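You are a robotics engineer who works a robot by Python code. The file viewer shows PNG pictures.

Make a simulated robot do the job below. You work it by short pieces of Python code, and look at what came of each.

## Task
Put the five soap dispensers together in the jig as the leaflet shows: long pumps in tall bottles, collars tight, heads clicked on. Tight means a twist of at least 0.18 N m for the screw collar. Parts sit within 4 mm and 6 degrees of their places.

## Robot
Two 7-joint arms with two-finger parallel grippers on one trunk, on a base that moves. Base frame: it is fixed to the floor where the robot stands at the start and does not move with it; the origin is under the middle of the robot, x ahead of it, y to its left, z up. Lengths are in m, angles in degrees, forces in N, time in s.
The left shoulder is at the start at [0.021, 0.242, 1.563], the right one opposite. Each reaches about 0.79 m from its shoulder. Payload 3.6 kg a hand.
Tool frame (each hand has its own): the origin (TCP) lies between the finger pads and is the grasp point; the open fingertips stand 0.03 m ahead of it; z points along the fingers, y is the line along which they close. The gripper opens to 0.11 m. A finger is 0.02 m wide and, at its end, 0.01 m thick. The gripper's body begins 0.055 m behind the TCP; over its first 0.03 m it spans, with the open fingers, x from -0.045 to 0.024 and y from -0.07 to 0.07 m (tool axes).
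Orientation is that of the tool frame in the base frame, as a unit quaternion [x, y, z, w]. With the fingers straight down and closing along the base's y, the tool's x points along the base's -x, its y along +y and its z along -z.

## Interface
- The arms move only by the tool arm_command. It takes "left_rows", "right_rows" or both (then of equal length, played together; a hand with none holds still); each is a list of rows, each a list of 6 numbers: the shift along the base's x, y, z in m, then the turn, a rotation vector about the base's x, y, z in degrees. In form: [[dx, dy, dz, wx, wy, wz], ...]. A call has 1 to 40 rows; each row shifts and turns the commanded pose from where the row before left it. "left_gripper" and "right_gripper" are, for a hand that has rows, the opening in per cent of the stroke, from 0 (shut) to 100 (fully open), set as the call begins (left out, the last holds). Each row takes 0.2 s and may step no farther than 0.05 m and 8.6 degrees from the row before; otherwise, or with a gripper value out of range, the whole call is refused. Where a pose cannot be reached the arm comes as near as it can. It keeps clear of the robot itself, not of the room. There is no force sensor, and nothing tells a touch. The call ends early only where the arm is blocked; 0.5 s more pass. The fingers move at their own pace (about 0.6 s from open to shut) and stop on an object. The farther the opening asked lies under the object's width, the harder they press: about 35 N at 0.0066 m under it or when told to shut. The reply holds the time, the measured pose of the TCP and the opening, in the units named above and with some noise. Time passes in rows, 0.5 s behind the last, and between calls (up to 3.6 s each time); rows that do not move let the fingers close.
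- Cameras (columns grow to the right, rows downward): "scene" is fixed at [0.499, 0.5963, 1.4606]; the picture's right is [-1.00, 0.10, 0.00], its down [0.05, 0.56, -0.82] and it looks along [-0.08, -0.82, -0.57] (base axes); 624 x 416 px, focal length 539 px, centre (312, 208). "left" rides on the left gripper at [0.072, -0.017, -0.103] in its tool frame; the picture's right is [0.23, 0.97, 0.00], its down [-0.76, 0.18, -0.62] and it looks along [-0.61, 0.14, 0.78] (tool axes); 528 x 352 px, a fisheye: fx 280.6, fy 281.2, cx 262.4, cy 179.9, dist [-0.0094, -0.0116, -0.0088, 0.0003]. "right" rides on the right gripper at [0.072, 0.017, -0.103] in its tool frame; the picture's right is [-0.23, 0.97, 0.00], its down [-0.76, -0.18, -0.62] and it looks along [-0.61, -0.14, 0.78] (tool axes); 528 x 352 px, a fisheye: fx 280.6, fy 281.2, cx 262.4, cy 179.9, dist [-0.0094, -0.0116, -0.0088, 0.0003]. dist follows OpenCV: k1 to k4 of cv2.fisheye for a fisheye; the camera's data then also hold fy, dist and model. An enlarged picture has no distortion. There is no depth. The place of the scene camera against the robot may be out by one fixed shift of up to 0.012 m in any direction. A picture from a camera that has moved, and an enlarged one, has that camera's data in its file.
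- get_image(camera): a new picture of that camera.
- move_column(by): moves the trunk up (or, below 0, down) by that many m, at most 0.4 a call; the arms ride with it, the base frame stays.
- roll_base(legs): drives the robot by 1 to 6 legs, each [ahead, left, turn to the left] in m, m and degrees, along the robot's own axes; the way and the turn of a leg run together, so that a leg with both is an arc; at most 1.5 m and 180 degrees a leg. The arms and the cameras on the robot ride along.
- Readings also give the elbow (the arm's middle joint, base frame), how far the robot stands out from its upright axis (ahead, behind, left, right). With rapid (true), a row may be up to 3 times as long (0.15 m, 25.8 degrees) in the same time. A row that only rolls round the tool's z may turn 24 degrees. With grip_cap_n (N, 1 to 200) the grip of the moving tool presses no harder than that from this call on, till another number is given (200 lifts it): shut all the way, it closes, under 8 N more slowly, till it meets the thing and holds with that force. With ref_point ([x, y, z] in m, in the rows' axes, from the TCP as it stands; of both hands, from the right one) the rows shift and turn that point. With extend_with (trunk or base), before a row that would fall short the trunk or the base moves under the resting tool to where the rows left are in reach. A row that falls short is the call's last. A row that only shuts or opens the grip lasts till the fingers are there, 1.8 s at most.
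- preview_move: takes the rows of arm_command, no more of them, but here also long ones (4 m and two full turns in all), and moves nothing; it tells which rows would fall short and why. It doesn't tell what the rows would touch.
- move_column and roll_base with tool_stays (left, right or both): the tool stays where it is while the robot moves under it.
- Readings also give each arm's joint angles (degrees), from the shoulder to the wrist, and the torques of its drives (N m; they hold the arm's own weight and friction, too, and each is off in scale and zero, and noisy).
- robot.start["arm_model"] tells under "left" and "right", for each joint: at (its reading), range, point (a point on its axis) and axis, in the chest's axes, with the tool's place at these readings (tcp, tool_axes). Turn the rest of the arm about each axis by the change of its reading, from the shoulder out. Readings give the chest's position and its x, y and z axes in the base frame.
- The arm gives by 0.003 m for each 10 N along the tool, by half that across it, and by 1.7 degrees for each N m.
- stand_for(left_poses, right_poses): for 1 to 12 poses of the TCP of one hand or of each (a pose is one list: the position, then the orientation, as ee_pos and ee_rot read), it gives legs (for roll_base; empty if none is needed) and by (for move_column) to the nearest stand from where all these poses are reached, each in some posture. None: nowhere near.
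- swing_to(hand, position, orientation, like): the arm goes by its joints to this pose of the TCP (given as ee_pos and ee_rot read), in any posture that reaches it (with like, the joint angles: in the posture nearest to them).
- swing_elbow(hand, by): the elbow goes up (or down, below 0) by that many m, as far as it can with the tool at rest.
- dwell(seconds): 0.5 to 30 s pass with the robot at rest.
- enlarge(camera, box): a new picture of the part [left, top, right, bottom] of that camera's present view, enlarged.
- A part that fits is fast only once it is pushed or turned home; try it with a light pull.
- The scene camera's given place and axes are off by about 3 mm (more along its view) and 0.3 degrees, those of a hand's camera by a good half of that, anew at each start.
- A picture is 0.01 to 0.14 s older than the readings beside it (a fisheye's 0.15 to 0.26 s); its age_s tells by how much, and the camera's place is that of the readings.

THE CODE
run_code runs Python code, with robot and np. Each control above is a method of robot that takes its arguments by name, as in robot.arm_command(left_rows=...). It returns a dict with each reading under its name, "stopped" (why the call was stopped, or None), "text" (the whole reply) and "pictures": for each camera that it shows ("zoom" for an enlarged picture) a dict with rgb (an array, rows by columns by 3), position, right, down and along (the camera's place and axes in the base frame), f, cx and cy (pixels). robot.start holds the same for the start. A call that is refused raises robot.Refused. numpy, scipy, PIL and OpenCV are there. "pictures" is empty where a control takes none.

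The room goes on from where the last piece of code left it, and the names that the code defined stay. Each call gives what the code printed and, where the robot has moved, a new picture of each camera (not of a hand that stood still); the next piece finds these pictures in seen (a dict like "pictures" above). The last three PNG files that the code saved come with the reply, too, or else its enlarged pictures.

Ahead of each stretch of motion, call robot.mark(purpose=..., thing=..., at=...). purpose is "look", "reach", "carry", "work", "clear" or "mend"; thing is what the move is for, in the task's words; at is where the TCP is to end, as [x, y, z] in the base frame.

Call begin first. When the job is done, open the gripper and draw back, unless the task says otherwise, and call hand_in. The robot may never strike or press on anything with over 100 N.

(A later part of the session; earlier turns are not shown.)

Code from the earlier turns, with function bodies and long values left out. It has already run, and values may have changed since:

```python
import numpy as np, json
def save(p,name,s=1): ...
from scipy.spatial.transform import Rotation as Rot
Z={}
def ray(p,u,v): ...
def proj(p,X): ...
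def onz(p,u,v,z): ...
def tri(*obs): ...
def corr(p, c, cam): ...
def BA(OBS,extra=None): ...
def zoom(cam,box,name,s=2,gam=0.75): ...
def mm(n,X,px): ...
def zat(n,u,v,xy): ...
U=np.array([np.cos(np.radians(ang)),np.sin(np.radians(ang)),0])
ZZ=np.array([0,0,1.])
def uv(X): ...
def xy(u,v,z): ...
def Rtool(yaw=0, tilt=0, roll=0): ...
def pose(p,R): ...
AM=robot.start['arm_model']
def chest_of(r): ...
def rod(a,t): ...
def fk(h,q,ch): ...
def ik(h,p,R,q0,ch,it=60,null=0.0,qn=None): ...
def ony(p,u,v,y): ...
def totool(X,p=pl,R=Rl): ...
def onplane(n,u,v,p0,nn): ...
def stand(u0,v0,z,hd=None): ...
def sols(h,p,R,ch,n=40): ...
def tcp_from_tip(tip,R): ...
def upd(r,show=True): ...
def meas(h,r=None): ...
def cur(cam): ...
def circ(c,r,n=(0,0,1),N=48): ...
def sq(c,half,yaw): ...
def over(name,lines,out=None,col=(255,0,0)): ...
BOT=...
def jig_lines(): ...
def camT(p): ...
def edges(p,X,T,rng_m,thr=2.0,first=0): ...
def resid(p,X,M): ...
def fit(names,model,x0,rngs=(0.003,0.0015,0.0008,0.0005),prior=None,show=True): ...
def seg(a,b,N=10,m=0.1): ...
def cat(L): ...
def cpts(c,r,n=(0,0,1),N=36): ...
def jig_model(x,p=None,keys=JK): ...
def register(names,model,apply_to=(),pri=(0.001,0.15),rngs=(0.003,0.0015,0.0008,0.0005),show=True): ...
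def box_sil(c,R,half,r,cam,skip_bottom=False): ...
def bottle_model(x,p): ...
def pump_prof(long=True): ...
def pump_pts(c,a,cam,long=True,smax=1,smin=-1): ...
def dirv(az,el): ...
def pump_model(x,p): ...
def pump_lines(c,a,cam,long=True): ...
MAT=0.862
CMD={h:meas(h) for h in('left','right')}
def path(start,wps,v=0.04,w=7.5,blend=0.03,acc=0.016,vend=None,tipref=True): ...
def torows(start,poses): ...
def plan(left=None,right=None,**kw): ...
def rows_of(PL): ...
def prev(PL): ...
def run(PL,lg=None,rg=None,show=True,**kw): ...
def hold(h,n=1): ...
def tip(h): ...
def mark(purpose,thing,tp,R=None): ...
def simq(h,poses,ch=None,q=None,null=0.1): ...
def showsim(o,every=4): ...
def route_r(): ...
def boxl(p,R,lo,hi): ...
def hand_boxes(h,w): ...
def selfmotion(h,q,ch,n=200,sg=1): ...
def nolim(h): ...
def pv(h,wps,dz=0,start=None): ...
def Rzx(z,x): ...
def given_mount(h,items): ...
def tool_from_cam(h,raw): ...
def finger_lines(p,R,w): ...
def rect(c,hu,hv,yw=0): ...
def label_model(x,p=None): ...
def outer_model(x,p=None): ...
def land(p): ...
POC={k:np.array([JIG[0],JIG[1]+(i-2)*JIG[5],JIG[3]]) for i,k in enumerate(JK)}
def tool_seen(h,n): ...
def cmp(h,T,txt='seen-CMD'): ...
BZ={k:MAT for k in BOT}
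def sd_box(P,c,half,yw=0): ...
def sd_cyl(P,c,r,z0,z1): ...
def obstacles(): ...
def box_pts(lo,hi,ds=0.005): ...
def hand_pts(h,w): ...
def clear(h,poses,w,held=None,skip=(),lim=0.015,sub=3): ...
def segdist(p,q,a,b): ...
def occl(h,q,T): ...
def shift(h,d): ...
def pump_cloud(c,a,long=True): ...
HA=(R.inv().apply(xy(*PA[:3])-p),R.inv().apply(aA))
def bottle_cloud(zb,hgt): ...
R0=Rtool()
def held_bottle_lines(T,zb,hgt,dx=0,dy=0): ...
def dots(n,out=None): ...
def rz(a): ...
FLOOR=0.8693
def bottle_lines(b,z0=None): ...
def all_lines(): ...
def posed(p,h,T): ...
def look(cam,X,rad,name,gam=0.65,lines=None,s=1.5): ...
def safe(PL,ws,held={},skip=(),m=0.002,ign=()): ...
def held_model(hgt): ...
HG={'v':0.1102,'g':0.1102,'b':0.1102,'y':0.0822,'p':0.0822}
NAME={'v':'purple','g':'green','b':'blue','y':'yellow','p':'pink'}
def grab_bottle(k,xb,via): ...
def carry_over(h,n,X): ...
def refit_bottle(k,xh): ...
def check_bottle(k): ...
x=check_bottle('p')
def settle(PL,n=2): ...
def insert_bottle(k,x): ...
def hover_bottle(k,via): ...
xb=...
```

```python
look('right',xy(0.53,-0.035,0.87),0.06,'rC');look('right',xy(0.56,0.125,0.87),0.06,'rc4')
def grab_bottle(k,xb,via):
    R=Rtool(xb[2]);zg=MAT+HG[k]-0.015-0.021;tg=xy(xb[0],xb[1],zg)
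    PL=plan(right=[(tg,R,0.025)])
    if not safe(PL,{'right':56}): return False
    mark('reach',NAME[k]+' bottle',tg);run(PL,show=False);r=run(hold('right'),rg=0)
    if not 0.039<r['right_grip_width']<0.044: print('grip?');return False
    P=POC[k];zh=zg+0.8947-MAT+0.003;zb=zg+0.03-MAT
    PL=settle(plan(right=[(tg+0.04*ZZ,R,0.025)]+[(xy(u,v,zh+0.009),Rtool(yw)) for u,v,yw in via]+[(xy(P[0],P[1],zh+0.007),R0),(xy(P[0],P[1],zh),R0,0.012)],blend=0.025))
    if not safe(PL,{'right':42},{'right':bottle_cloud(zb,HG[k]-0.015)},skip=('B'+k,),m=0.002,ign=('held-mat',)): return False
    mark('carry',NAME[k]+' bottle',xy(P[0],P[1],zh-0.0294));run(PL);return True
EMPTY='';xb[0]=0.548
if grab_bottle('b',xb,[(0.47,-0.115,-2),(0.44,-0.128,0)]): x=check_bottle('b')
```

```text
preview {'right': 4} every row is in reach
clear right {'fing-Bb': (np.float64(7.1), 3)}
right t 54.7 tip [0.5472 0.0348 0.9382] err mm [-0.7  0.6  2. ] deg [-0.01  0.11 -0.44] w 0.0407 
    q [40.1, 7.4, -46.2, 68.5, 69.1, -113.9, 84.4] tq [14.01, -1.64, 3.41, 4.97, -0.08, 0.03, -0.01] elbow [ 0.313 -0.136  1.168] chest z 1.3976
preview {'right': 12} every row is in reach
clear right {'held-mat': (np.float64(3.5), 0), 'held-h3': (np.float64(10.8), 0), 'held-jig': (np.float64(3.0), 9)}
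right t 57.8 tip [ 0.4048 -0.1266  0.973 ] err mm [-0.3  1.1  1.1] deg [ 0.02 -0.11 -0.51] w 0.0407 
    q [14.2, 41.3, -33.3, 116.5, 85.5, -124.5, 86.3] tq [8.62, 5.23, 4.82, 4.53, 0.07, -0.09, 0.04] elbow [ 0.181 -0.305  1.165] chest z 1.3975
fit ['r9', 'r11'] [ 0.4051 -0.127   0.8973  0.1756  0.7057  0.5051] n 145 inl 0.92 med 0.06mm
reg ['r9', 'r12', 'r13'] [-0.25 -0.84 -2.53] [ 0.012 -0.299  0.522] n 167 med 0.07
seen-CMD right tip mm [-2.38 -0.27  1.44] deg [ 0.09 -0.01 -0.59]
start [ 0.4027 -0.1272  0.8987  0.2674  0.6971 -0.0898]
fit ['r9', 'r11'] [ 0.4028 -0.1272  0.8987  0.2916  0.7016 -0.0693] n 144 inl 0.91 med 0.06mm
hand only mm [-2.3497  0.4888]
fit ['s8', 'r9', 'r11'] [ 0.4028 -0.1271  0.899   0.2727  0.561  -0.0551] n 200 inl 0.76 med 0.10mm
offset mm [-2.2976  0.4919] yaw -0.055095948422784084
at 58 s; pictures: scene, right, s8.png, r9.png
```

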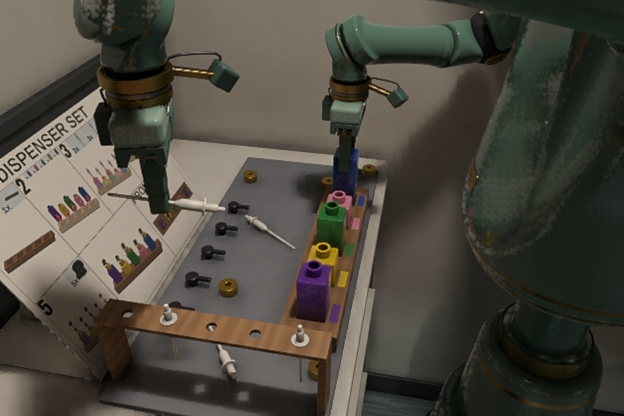

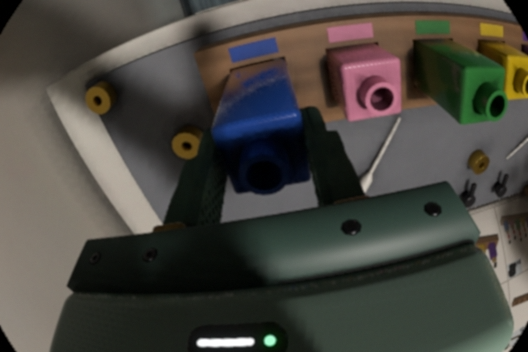

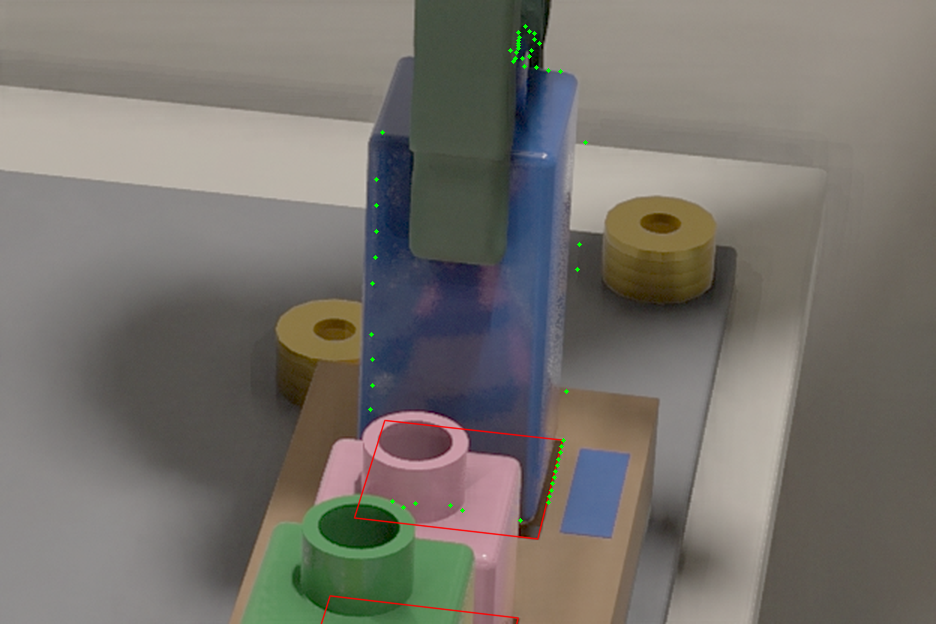

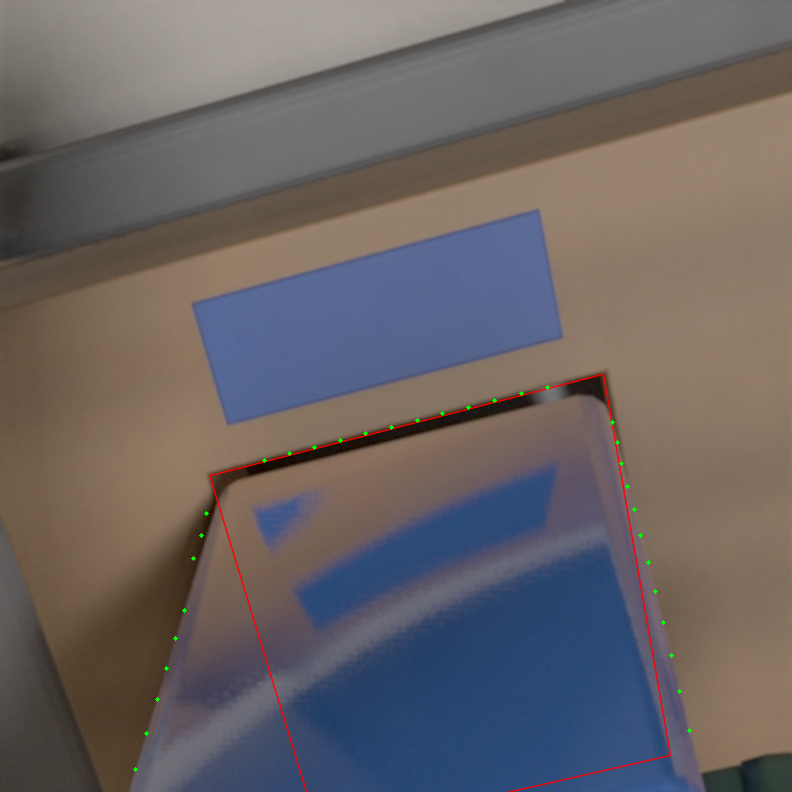

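```python
P=POC['b']
xs=fit(['s8'],held_model(HG['b']),[0.4045,-0.1271,0.8985,0.2,0.4,0],rngs=(0.001,0.0006,0.0004),prior=[0.003,0.0003,0.002,0.1,0.3,0.3])
x=fit(['s8','r9','r11'],held_model(HG['b']),[0.4043,-0.1271,0.8985,0.2,0.4,0],rngs=(0.0006,0.0004),prior=[0.003,0.003,0.002,0.3,0.3,3])
print('offset mm',(x[:2]-P[:2])*1000,'yaw',x[5])
for n in('s8','r9','r11'): over(n,jig_lines());dots(n)
```

```text
fit ['s8'] [ 0.4054 -0.1271  0.8981  0.2014 -0.0626 -0.0973] n 76 inl 0.79 med 0.09mm
fit ['s8', 'r9', 'r11'] [ 0.4043 -0.1275  0.8978  0.0908  0.606  -0.8788] n 180 inl 0.68 med 0.18mm
offset mm [-0.7862  0.11  ] yaw -0.878840190163762
at 58 s; pictures: s8.png, r9.png, r11.png
```

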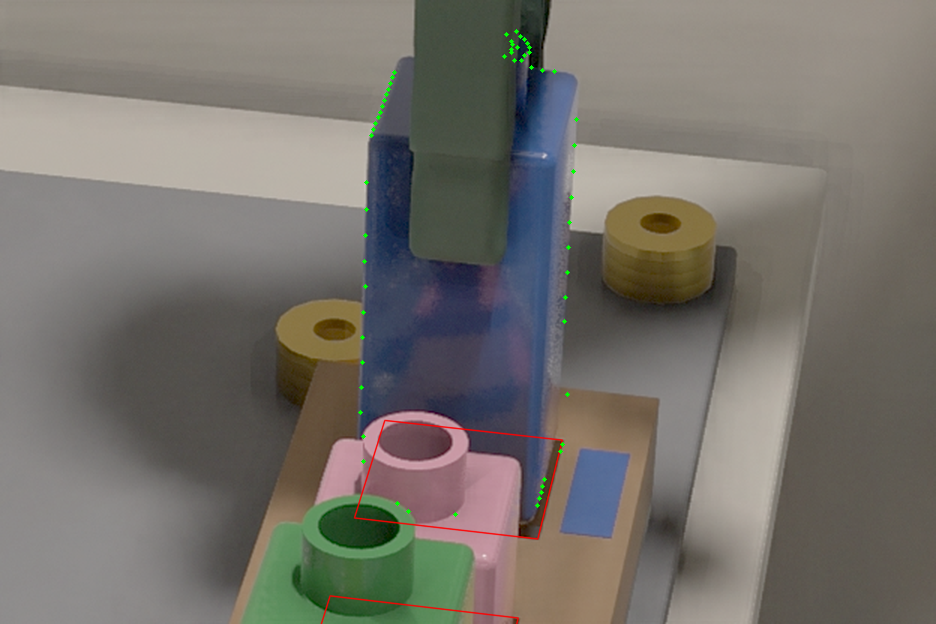

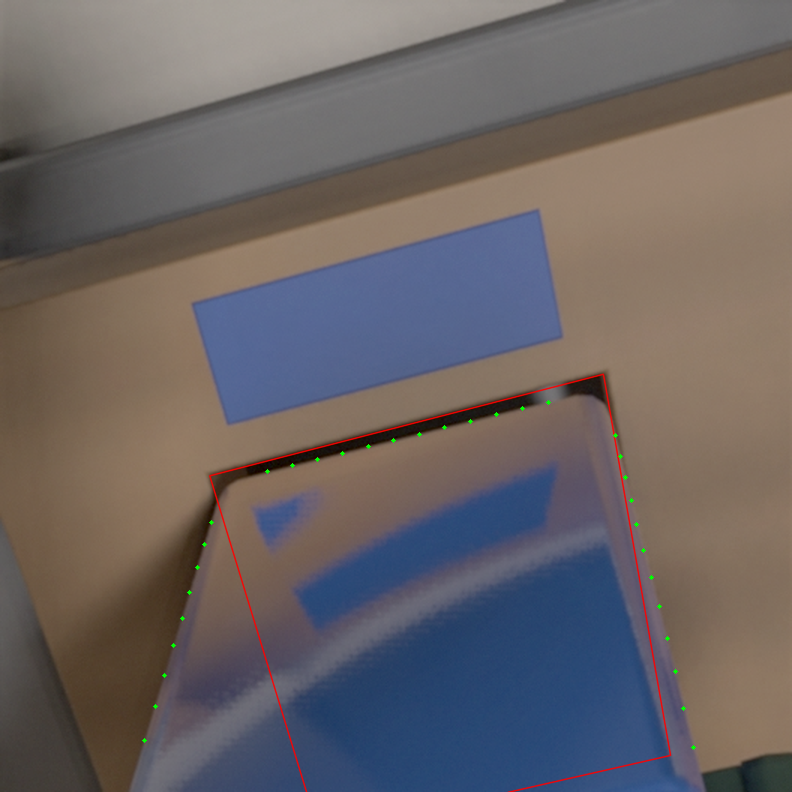

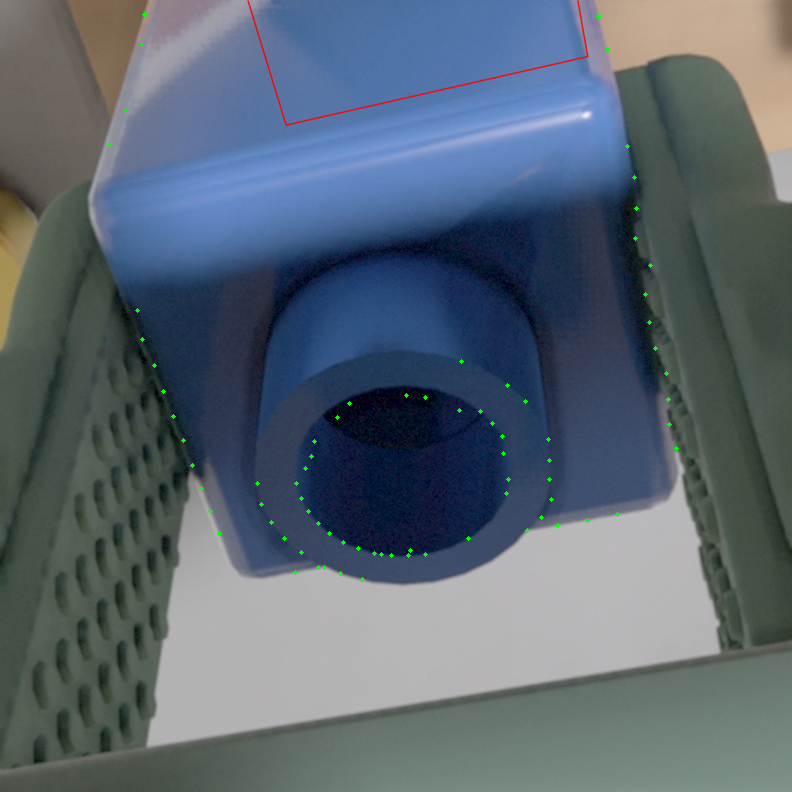

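```python
x=np.array([P[0]-0.0004,P[1]+0.0002,0.898,0,0,-0.5])
print(insert_bottle('b',x))
look('scene',xy(0.405,0.02,0.94),0.14,'s7',lines=all_lines(),s=2)
pl,Rl=CMD['left'];cA=pl+Rl.apply(HA[0]);aL=Rl.apply(HA[1])
look('scene',cA+0.035*aL,0.07,'sA');look('left',cA+0.005*aL,0.035,'lA')
def azel(a): a=uv(a);return [np.degrees(np.arctan2(a[1],a[0])),np.degrees(np.arcsin(a[2]/np.linalg.norm(a)))]
xa=fit(['sA','lA'],pump_model,[*uv(cA),*azel(aL)],rngs=(0.003,0.002,0.001,0.0006,0.0004));print(uv(cA),azel(aL))
for n in('sA','lA'): over(n,pump_lines(xy(*xa[:3]),dirv(*xa[3:]),Z[n]['position']))
```

```text
preview {'right': 5} every row is in reach
right t 59.2 tip [ 0.4045 -0.1272  0.9605] err mm [-1.   0.6  1.9] deg [ 0.    0.   -0.44] w 0.0407 
    q [13.2, 40.4, -33.3, 114.5, 82.6, -122.0, 83.0] tq [8.66, 5.09, 5.15, 4.64, -0.12, 0.13, -0.06] elbow [ 0.173 -0.301  1.161] chest z 1.3975
right t 60.1 tip [ 0.4037 -0.1286  0.9436] err mm [-1.8 -0.8  1.4] deg [ 0.    0.   -0.44] w 0.0407 
    q [12.0, 39.3, -33.4, 112.1, 79.0, -118.8, 79.7] tq [7.15, 5.12, 4.09, 3.52, -0.3, 0.09, -0.07] elbow [ 0.171 -0.295  1.155] chest z 1.3976
True
fit ['sA', 'lA'] [ 0.518   0.255   1.116  20.349  15.0618] n 187 inl 0.87 med 0.13mm
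[0.5173 0.2545 1.1168] [np.float64(19.99999999999958), np.float64(15.010086647773837)]
at 61 s; pictures: scene, right, s7.png, sA.png, lA.png
```

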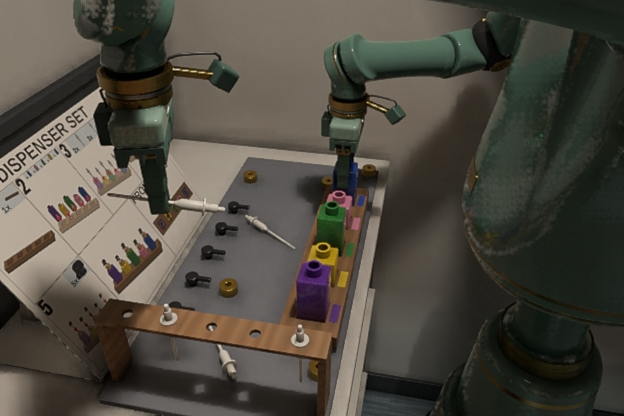

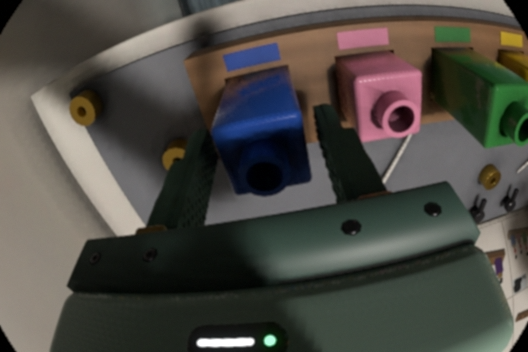

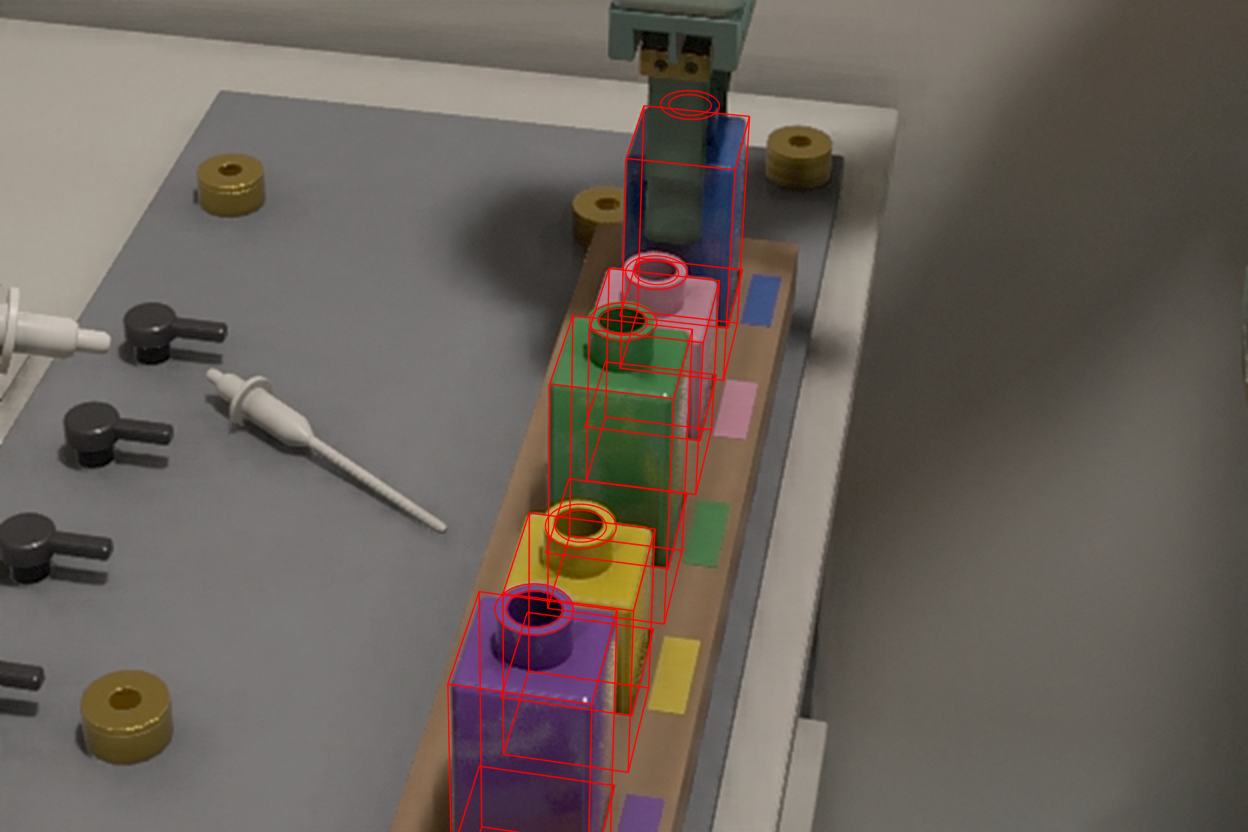

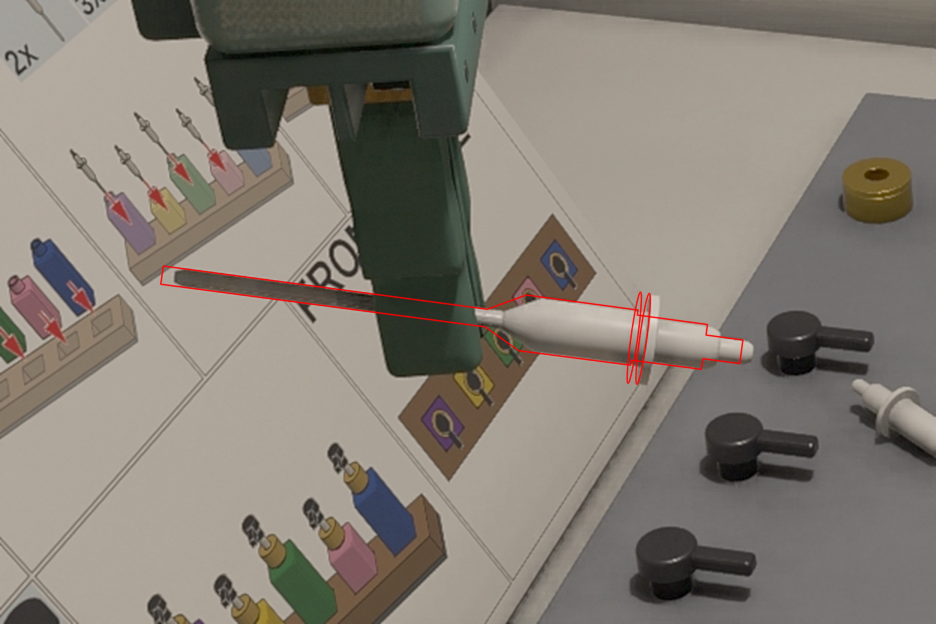

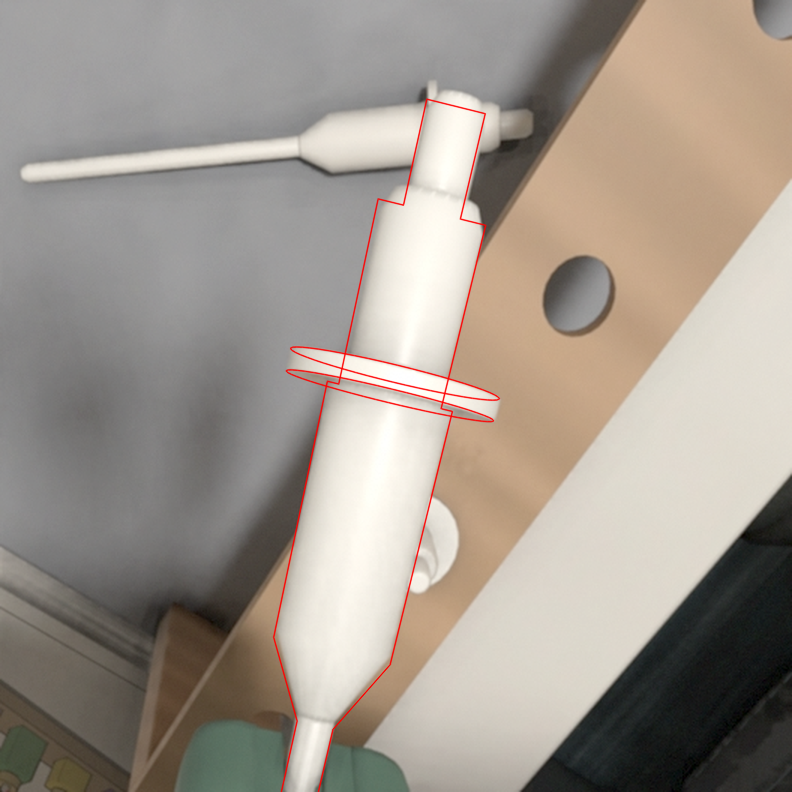

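```python
def Rpump(H,a,ydir):
    "tool orientation that puts the held axis H (tool axes) along a, with the tool's y near ydir"
    def fr(a,y): a=a/np.linalg.norm(a);y=y-(y@a)*a;y/=np.linalg.norm(y);return np.array([a,y,np.cross(a,y)]).T
    return Rot.from_matrix(fr(np.array(a),np.array(ydir,float))@fr(np.array(H),np.array([0,1.,0])).T)
def tip_for(H,R,F): return F-R.apply(H[0])+R.apply([0,0,0.03])
def margin(h,Q): Q=np.array(Q);rg=AM[h]['rg'];return np.minimum(Q-rg[:,0],rg[:,1]-Q).min(0)
t0=uv(tip('right'));PG=POC['g']
for F,az,el in [((0.46,0.08,1.09),90,-45),((0.47,0.10,1.09),70,-45),((0.45,0.08,1.09),75,-55),((0.47,0.12,1.09),60,-40)]:
    a=dirv(az,el);F=xy(*F);RL=Rpump(HA[1],a,dirv(az+90,0));RR=Rzx(a,-U)
    tl=tip_for(HA,RL,F);tr=F-0.0035*a
    PLl=path(CMD['left'],[(tl,RL)])
    PLr=path(CMD['right'],[(xy(t0[0],t0[1],1.0),CMD['right'][1]),(tr-0.05*a,RR),(tr,RR),(xy(PG[0],PG[1],1.10),R0),(xy(PG[0],PG[1],0.985),R0)])
    ol=simq('left',PLl);orr=simq('right',PLr)
    print(uv(F),az,el,'\n  L',np.round(ol[-1][0]),margin('left',[o[0] for o in ol]).round(),ol[-1][3],max(o[1] for o in ol),'\n  R',margin('right',[o[0] for o in orr]).round(),'elbow v min',min(o[3][1] for o in orr),max(o[1] for o in orr))
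print(occl('left',ol[-1][0],[F,xy(PG[0],PG[1],0.98)]))
```

```text
[0.46 0.08 1.09] 90 -45 
  L [ 55.  37. -85.  98. -81.  34. -68.] [66. 48. 27. 46. 67. 86. 48.] [0.3165 0.5353 1.2393] 1.371623582027694e-07 
  R [80. 52. 68. 22. 51. 40. 45.] elbow v min -0.3217153031433687 2.7437838214562773e-07
[0.47 0.1  1.09] 70 -45 
  L [  60.   29.  -85.   77.  -68.   66. -107.] [66. 47. 27. 57. 67. 83. 47.] [0.3483 0.4969 1.2514] 1.6500650120422134e-07 
  R [80. 48. 71. 18. 51. 37. 44.] elbow v min -0.32131466714161405 3.1805538345651885e-07
[0.45 0.08 1.09] 75 -55 
  L [  51.   29.  -80.   80.  -62.   59. -109.] [66. 47. 27. 57. 67. 84. 47.] [0.3221 0.4992 1.2156] 1.582891184735328e-07 
  R [80. 53. 69. 18. 52. 38. 45.] elbow v min -0.32181595005346597 2.991216740239043e-07
[0.47 0.12 1.09] 60 -40 
  L [  67.   26.  -90.   70.  -71.   79. -118.] [66. 47. 27. 57. 67. 81. 46.] [0.3677 0.4805 1.2745] 2.266630443725697e-07 
  R [80. 45. 72. 13. 50. 35. 43.] elbow v min -0.32175618968077796 3.770364152331759e-07
[-33, -55]
at 61 s; pictures: none, as the robot has not moved
```

```python
pl,Rl=CMD['left'];HA=(Rl.inv().apply(xy(*xa[:3])-pl),Rl.inv().apply(dirv(*xa[3:])));print(HA)
a=dirv(70,-45);F=xy(0.47,0.10,1.09);RL=Rpump(HA[1],a,dirv(160,0));RR=Rzx(a,-U)
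tl=tip_for(HA,RL,F);tr=F-0.0035*a
PL=settle(plan(left=[(tl,RL)],right=[(xy(t0[0]+0.035,t0[1],0.985),CMD['right'][1],0.03),(xy(0.45,-0.06,1.05),Rtool(0,0)),(tr-0.075*a,RR),(tr-0.035*a,RR,0.02)]))
o=simq('right',PL['right']);print('elbow',min(x[3][1] for x in o))
if safe(PL,{'right':56,'left':4},{'left':pump_cloud(*HA)}):
    mark('reach','long pump (from the left hand)',tr,RR);run(PL)
    look('right',F,0.045,'rH');look('left',F,0.045,'lH');look('scene',F,0.08,'sH')
    for n in('rH','lH','sH'): over(n,pump_lines(F,a,Z[n]['position']))
```

```text
(array([0.0446, 0.0002, 0.034 ]), array([-0.9656,  0.0059, -0.2599]))
elbow -0.3020443501157345
preview {'left': 16, 'right': 16} every row is in reach
clear left {}
clear right {'fing-Bb': (np.float64(7.1), 1)}
left t 64.0 tip [0.4801 0.1226 1.0531] err mm [ 0.9 -1.4 -0.3] deg [-0.1   0.25 -0.11] w 0.0031 
    q [66.8, 28.6, -95.2, 76.2, -56.8, 61.8, -111.6] tq [11.92, 0.43, 6.5, 0.22, 0.27, 0.49, -0.11] elbow [0.361 0.491 1.277] chest z 1.3974
right t 64.0 tip [0.4586 0.0753 1.1184] err mm [-2.1  0.8  1.2] deg [ 0.09 -0.05  0.03] w 0.056 
    q [15.4, 17.0, -19.7, 124.3, 87.1, -109.9, 83.8] tq [8.5, 1.58, 2.8, 5.49, 0.25, 0.55, 0.05] elbow [ 0.198 -0.192  1.113] chest z 1.3974
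at 64 s; pictures: scene, right, left, rH.png, lH.png, sH.png
```

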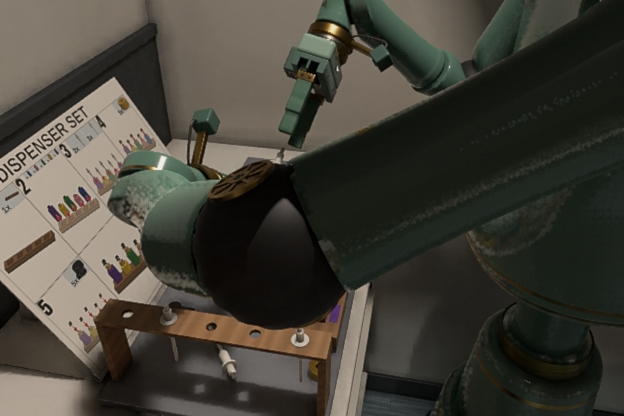

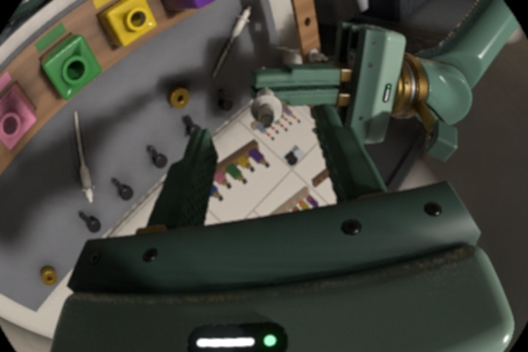

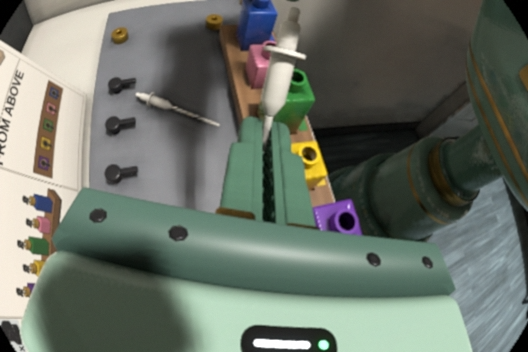

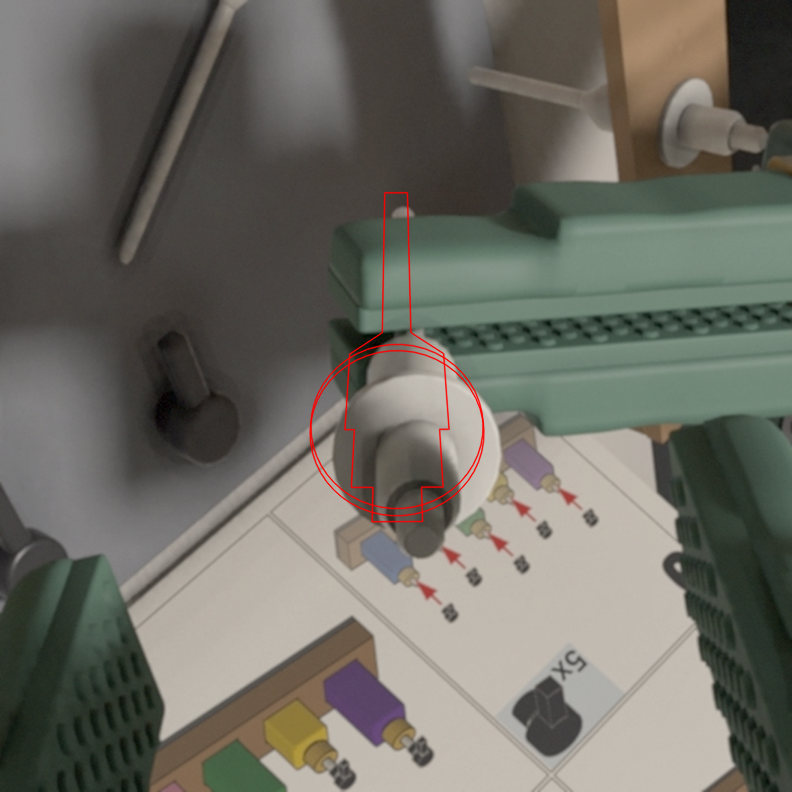

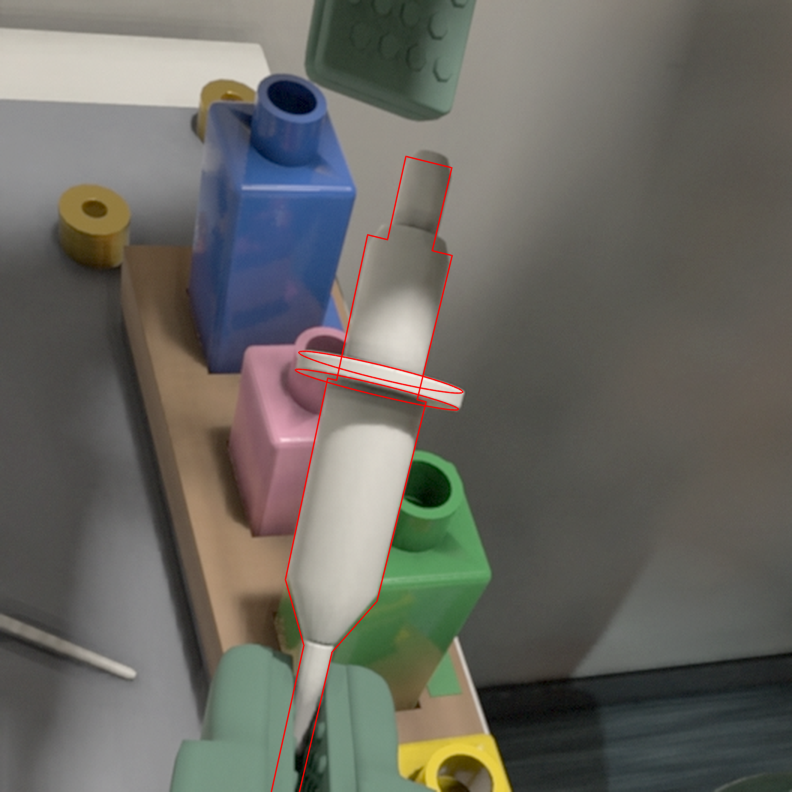

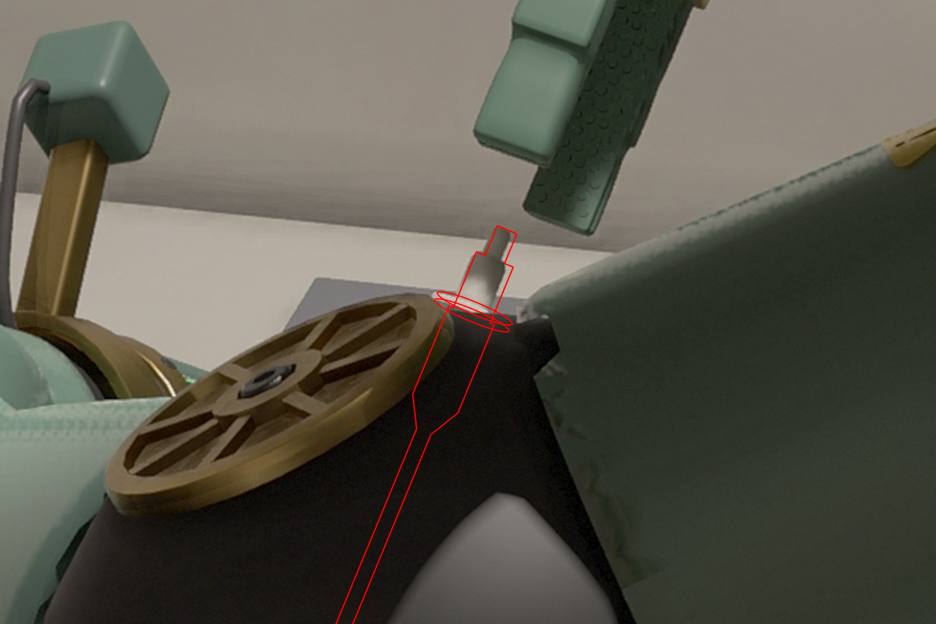

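```python
pr_,Rr=CMD['right']
look('right',F+xy(0.003,0.001,0),0.02,'rH',gam=0.6);look('left',F-0.035*a,0.035,'lH',gam=0.6)
X0=onplane('rH',*proj('rH',F),F,a)
x0=[*uv(F+Rr.apply([-0.0035,0.0025,0])),70,-45]
xr=fit(['rH'],pump_model,x0,rngs=(0.002,0.001,0.0006,0.0004),prior=[0.01,0.01,0.01,0.5,0.5])
print('right cam: flange offset in right tool axes mm',Rr.inv().apply(xy(*xr[:3])-F)*1000)
over('rH',pump_lines(xy(*xr[:3]),dirv(*xr[3:]),Z['rH']['position']));dots('rH')
over('lH',finger_lines(pr_,Rr,0.056)+pump_lines(F,a,Z['lH']['position']))
over('sH',finger_lines(pr_,Rr,0.056)+pump_lines(F,a,Z['sH']['position']))
```

```text
fit ['rH'] [  0.4757   0.1028   1.0891  69.9315 -45.551 ] n 78 inl 0.94 med 0.05mm
right cam: flange offset in right tool axes mm [-4.937   1.3797  3.8923]
at 64 s; pictures: rH.png, lH.png, sH.png
```

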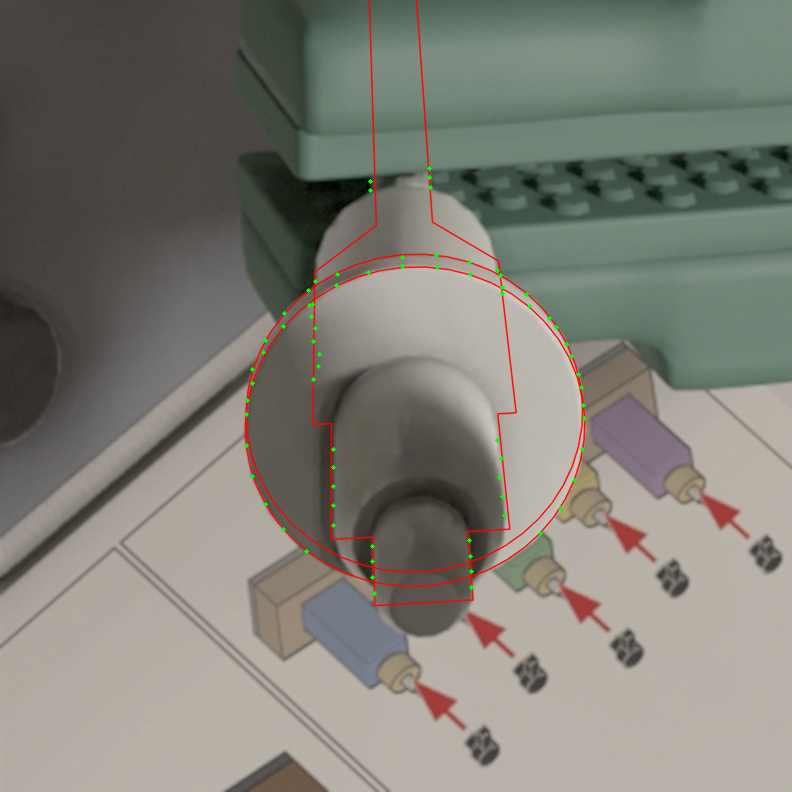

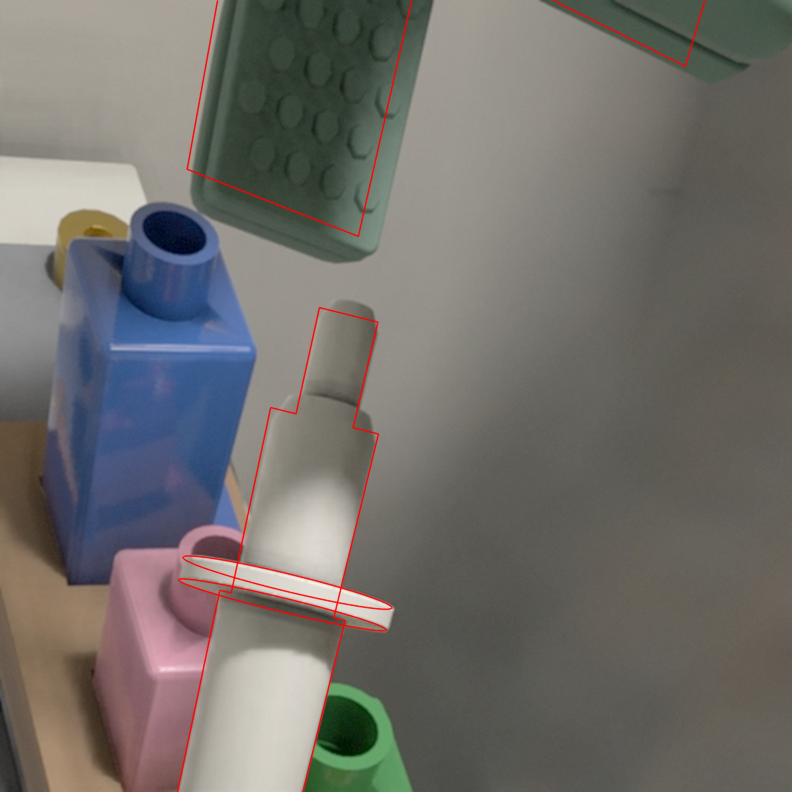

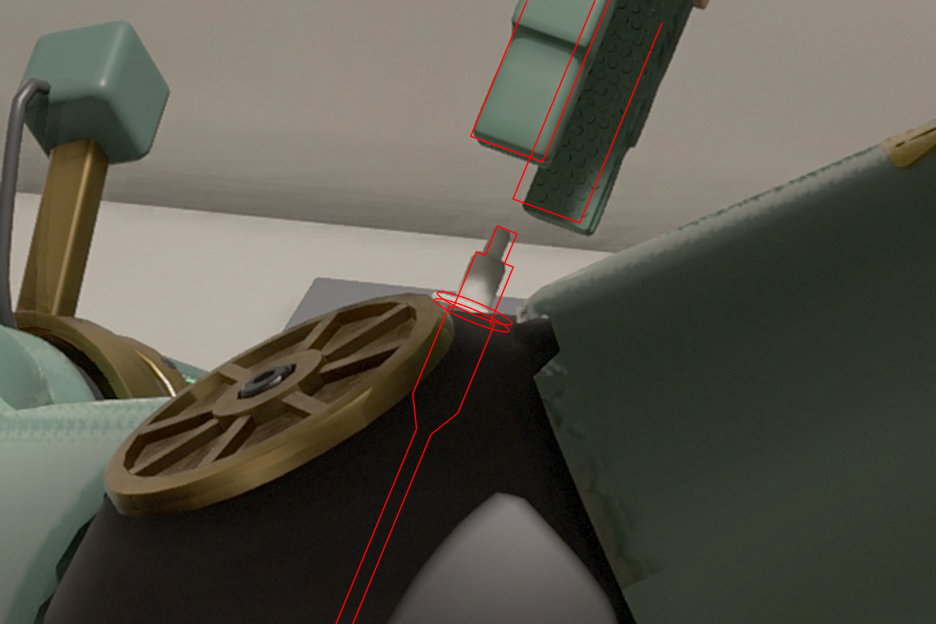

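```python
d=Rr.apply([-0.0028,0.0019,-0.002]);tr2=tr+d
PL=settle(plan(right=[(tr2-0.02*a,RR),(tr2,RR,0.015)],blend=0.01))
if prev(PL):
    run(PL,rg=24)
    look('right',F,0.025,'rH',gam=0.6);look('left',F-0.008*a,0.03,'lH',gam=0.6)
    over('rH',finger_lines(*CMD['right'],0.024)+pump_lines(F+d,a,Z['rH']['position']));over('lH',pump_lines(F,a,Z['lH']['position']))
```

```text
preview {'right': 5} every row is in reach
right t 65.3 tip [0.4708 0.0988 1.0956] err mm [-0.6  1.5 -0.1] deg [ 0.09 -0.01 -0.07] w 0.024 
    q [14.8, 11.9, -21.2, 119.1, 80.8, -107.5, 78.9] tq [9.72, -0.48, 2.06, 5.43, 0.35, 0.58, -0.01] elbow [ 0.198 -0.166  1.105] chest z 1.3967
at 65 s; pictures: scene, right, rH.png, lH.png
```

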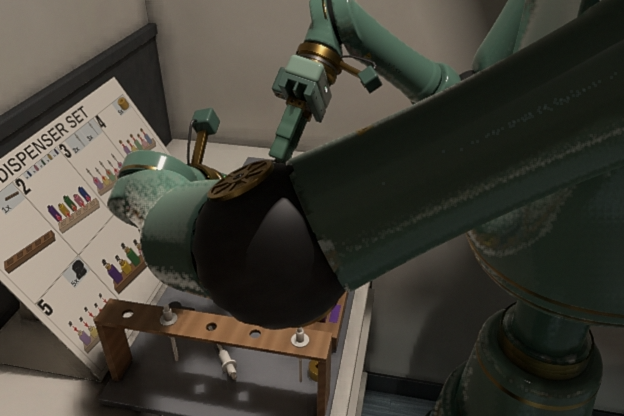

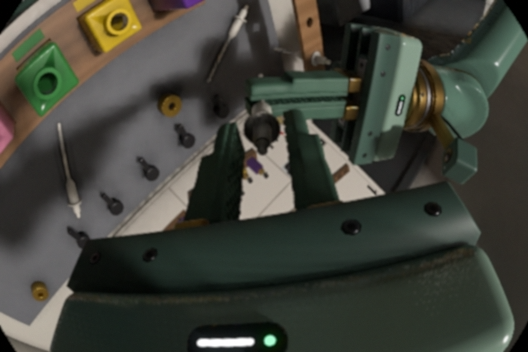

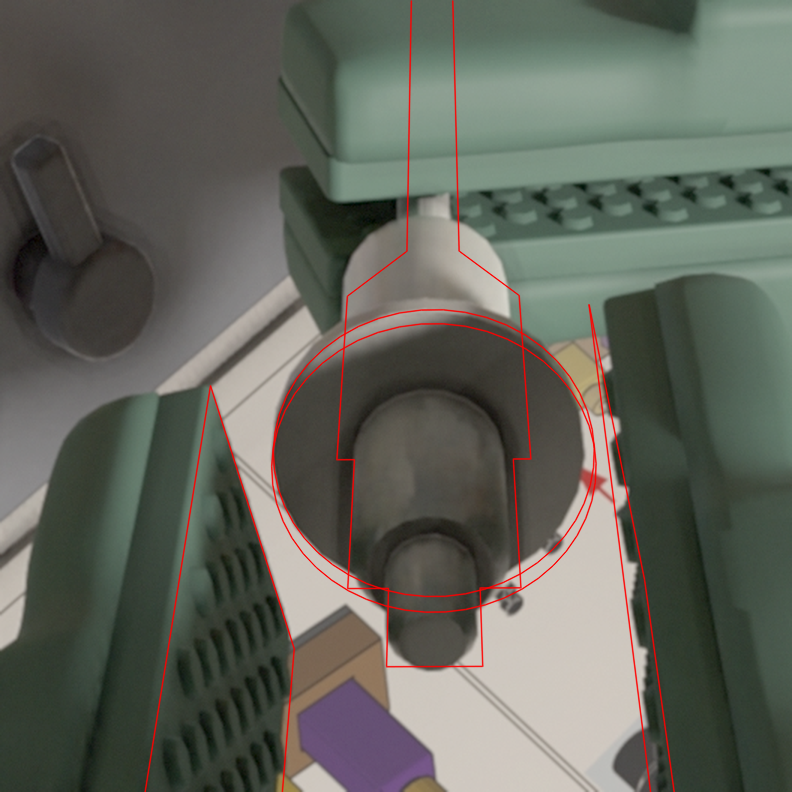

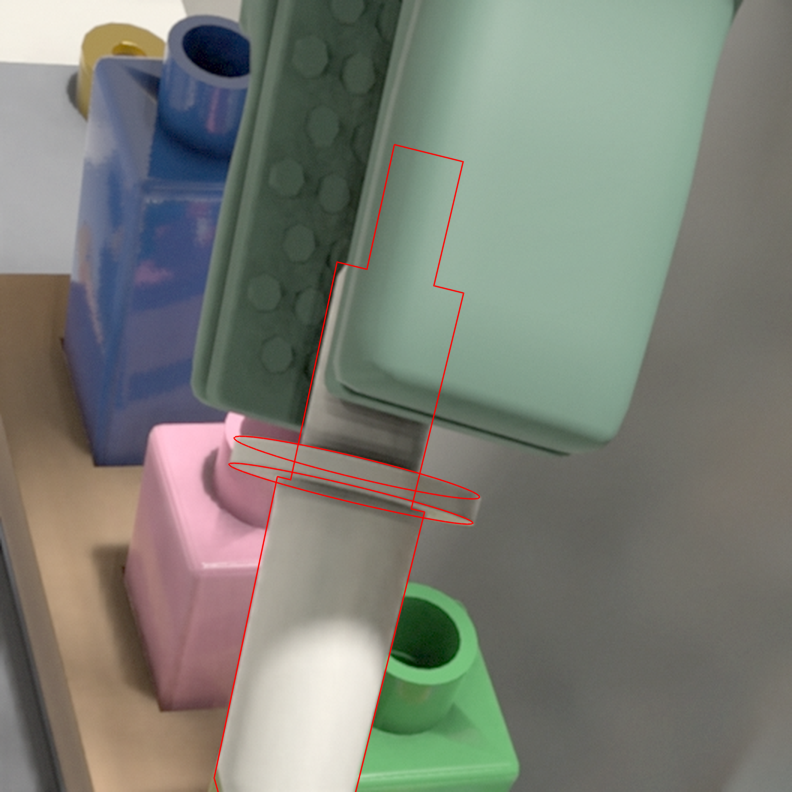

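```python
r=run({'right':[(CMD['right'][0]+0.0015*a,RR)]},rg=0)
assert 0.007<r['right_grip_width']<0.012
mark('clear','long pump (left hand lets go)',tl-RL.apply([0,0,0.04]),RL)
r=run(hold('left'),lg=28)
HR=(np.array([0,0,0.034]),np.array([0,0,1.]))
NT={k:FLOOR+HG[k] for k in HG}
def delay(h,P,n): return [CMD[h]]*n+P
RK=Rtool(20);R2=xy(0.3954,0.3001,0.9765)
tg=xy(PG[0],PG[1],NT['g']+0.007+0.102+0.004)
PL=plan(left=[(tl-RL.apply([0,0,0.045]),RL),(R2+xy(0.01,-0.01,0.075),RK),(R2+0.033*ZZ,RK,0.025)],right=[(tg+xy(0.012,0.012,0.012),Rtool(0)),(tg,R0,0.015)])
PL['right']=delay('right',PL['right'],4);PL=settle(PL)
o=simq('right',PL['right']);print('elbow',min(x[3][1] for x in o))
if safe(PL,{'right':10,'left':28},{'right':pump_cloud(*HR)}):
    mark('carry','long pump into the green bottle',xy(PG[0],PG[1],NT['g']+0.004));run(PL)
    Fh=tg-0.004*ZZ
    look('scene',xy(PG[0],PG[1],1.03),0.07,'sH');look('right',xy(PG[0],PG[1],1.0),0.045,'rH');look('left',R2,0.03,'lH')
    for n in('sH','rH'): over(n,pump_lines(Fh,-ZZ,Z[n]['position'])+bottle_lines(BOT['g'],FLOOR)[:2])
    over('lH',pump_lines(R2-0.002*ZZ,-ZZ,Z['lH']['position'],False))
```

```text
right t 66.0 tip [0.4703 0.0979 1.096 ] err mm [-1.4 -0.3  1.5] deg [-0.07  0.24 -0.1 ] w 0.0086 
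    q [14.9, 11.8, -21.3, 119.1, 80.7, -107.5, 79.0] tq [9.39, -0.08, 1.51, 5.78, 0.51, 0.7, 0.01] elbow [ 0.2   -0.166  1.104] chest z 1.3967
left t 66.7 tip [0.48   0.1226 1.0536] err mm [ 0.8 -1.3  0.2] deg [-0.17  0.18 -0.05] w 0.0276 
    q [66.9, 28.7, -95.2, 76.4, -56.8, 61.7, -111.4] tq [10.97, 0.49, 6.74, 0.13, 0.36, 0.5, -0.16] elbow [0.361 0.491 1.277] chest z 1.3967
elbow -0.26279384572721043
preview {'left': 17, 'right': 17} every row is in reach
clear left {'fing-R2': (np.float64(12.8), 14)}
clear right {'held-Bg': (np.float64(7.0), 13)}
left t 70.3 tip [0.3964 0.3    1.01  ] err mm [ 1.2 -0.1  0.5] deg [-0.    0.36 -0.04] w 0.0276 
    q [93.9, 35.6, -129.3, 120.0, -127.0, 66.6, -88.9] tq [9.02, 1.03, 5.69, -0.36, -0.25, 0.14, -0.09] elbow [0.369 0.532 1.394] chest z 1.4025
right t 70.3 tip [0.404  0.0208 1.0936] err mm [-1.1 -0.8  1.1] deg [-0.11 -0.02 -0.28] w 0.0086 
    q [53.3, 30.5, -66.1, 121.7, 115.4, -138.0, 132.5] tq [12.29, 0.52, 6.14, 2.91, 0.02, -0.04, 0.02] elbow [ 0.327 -0.248  1.238] chest z 1.4025
at 70 s; pictures: scene, right, left, sH.png, rH.png, lH.png
```

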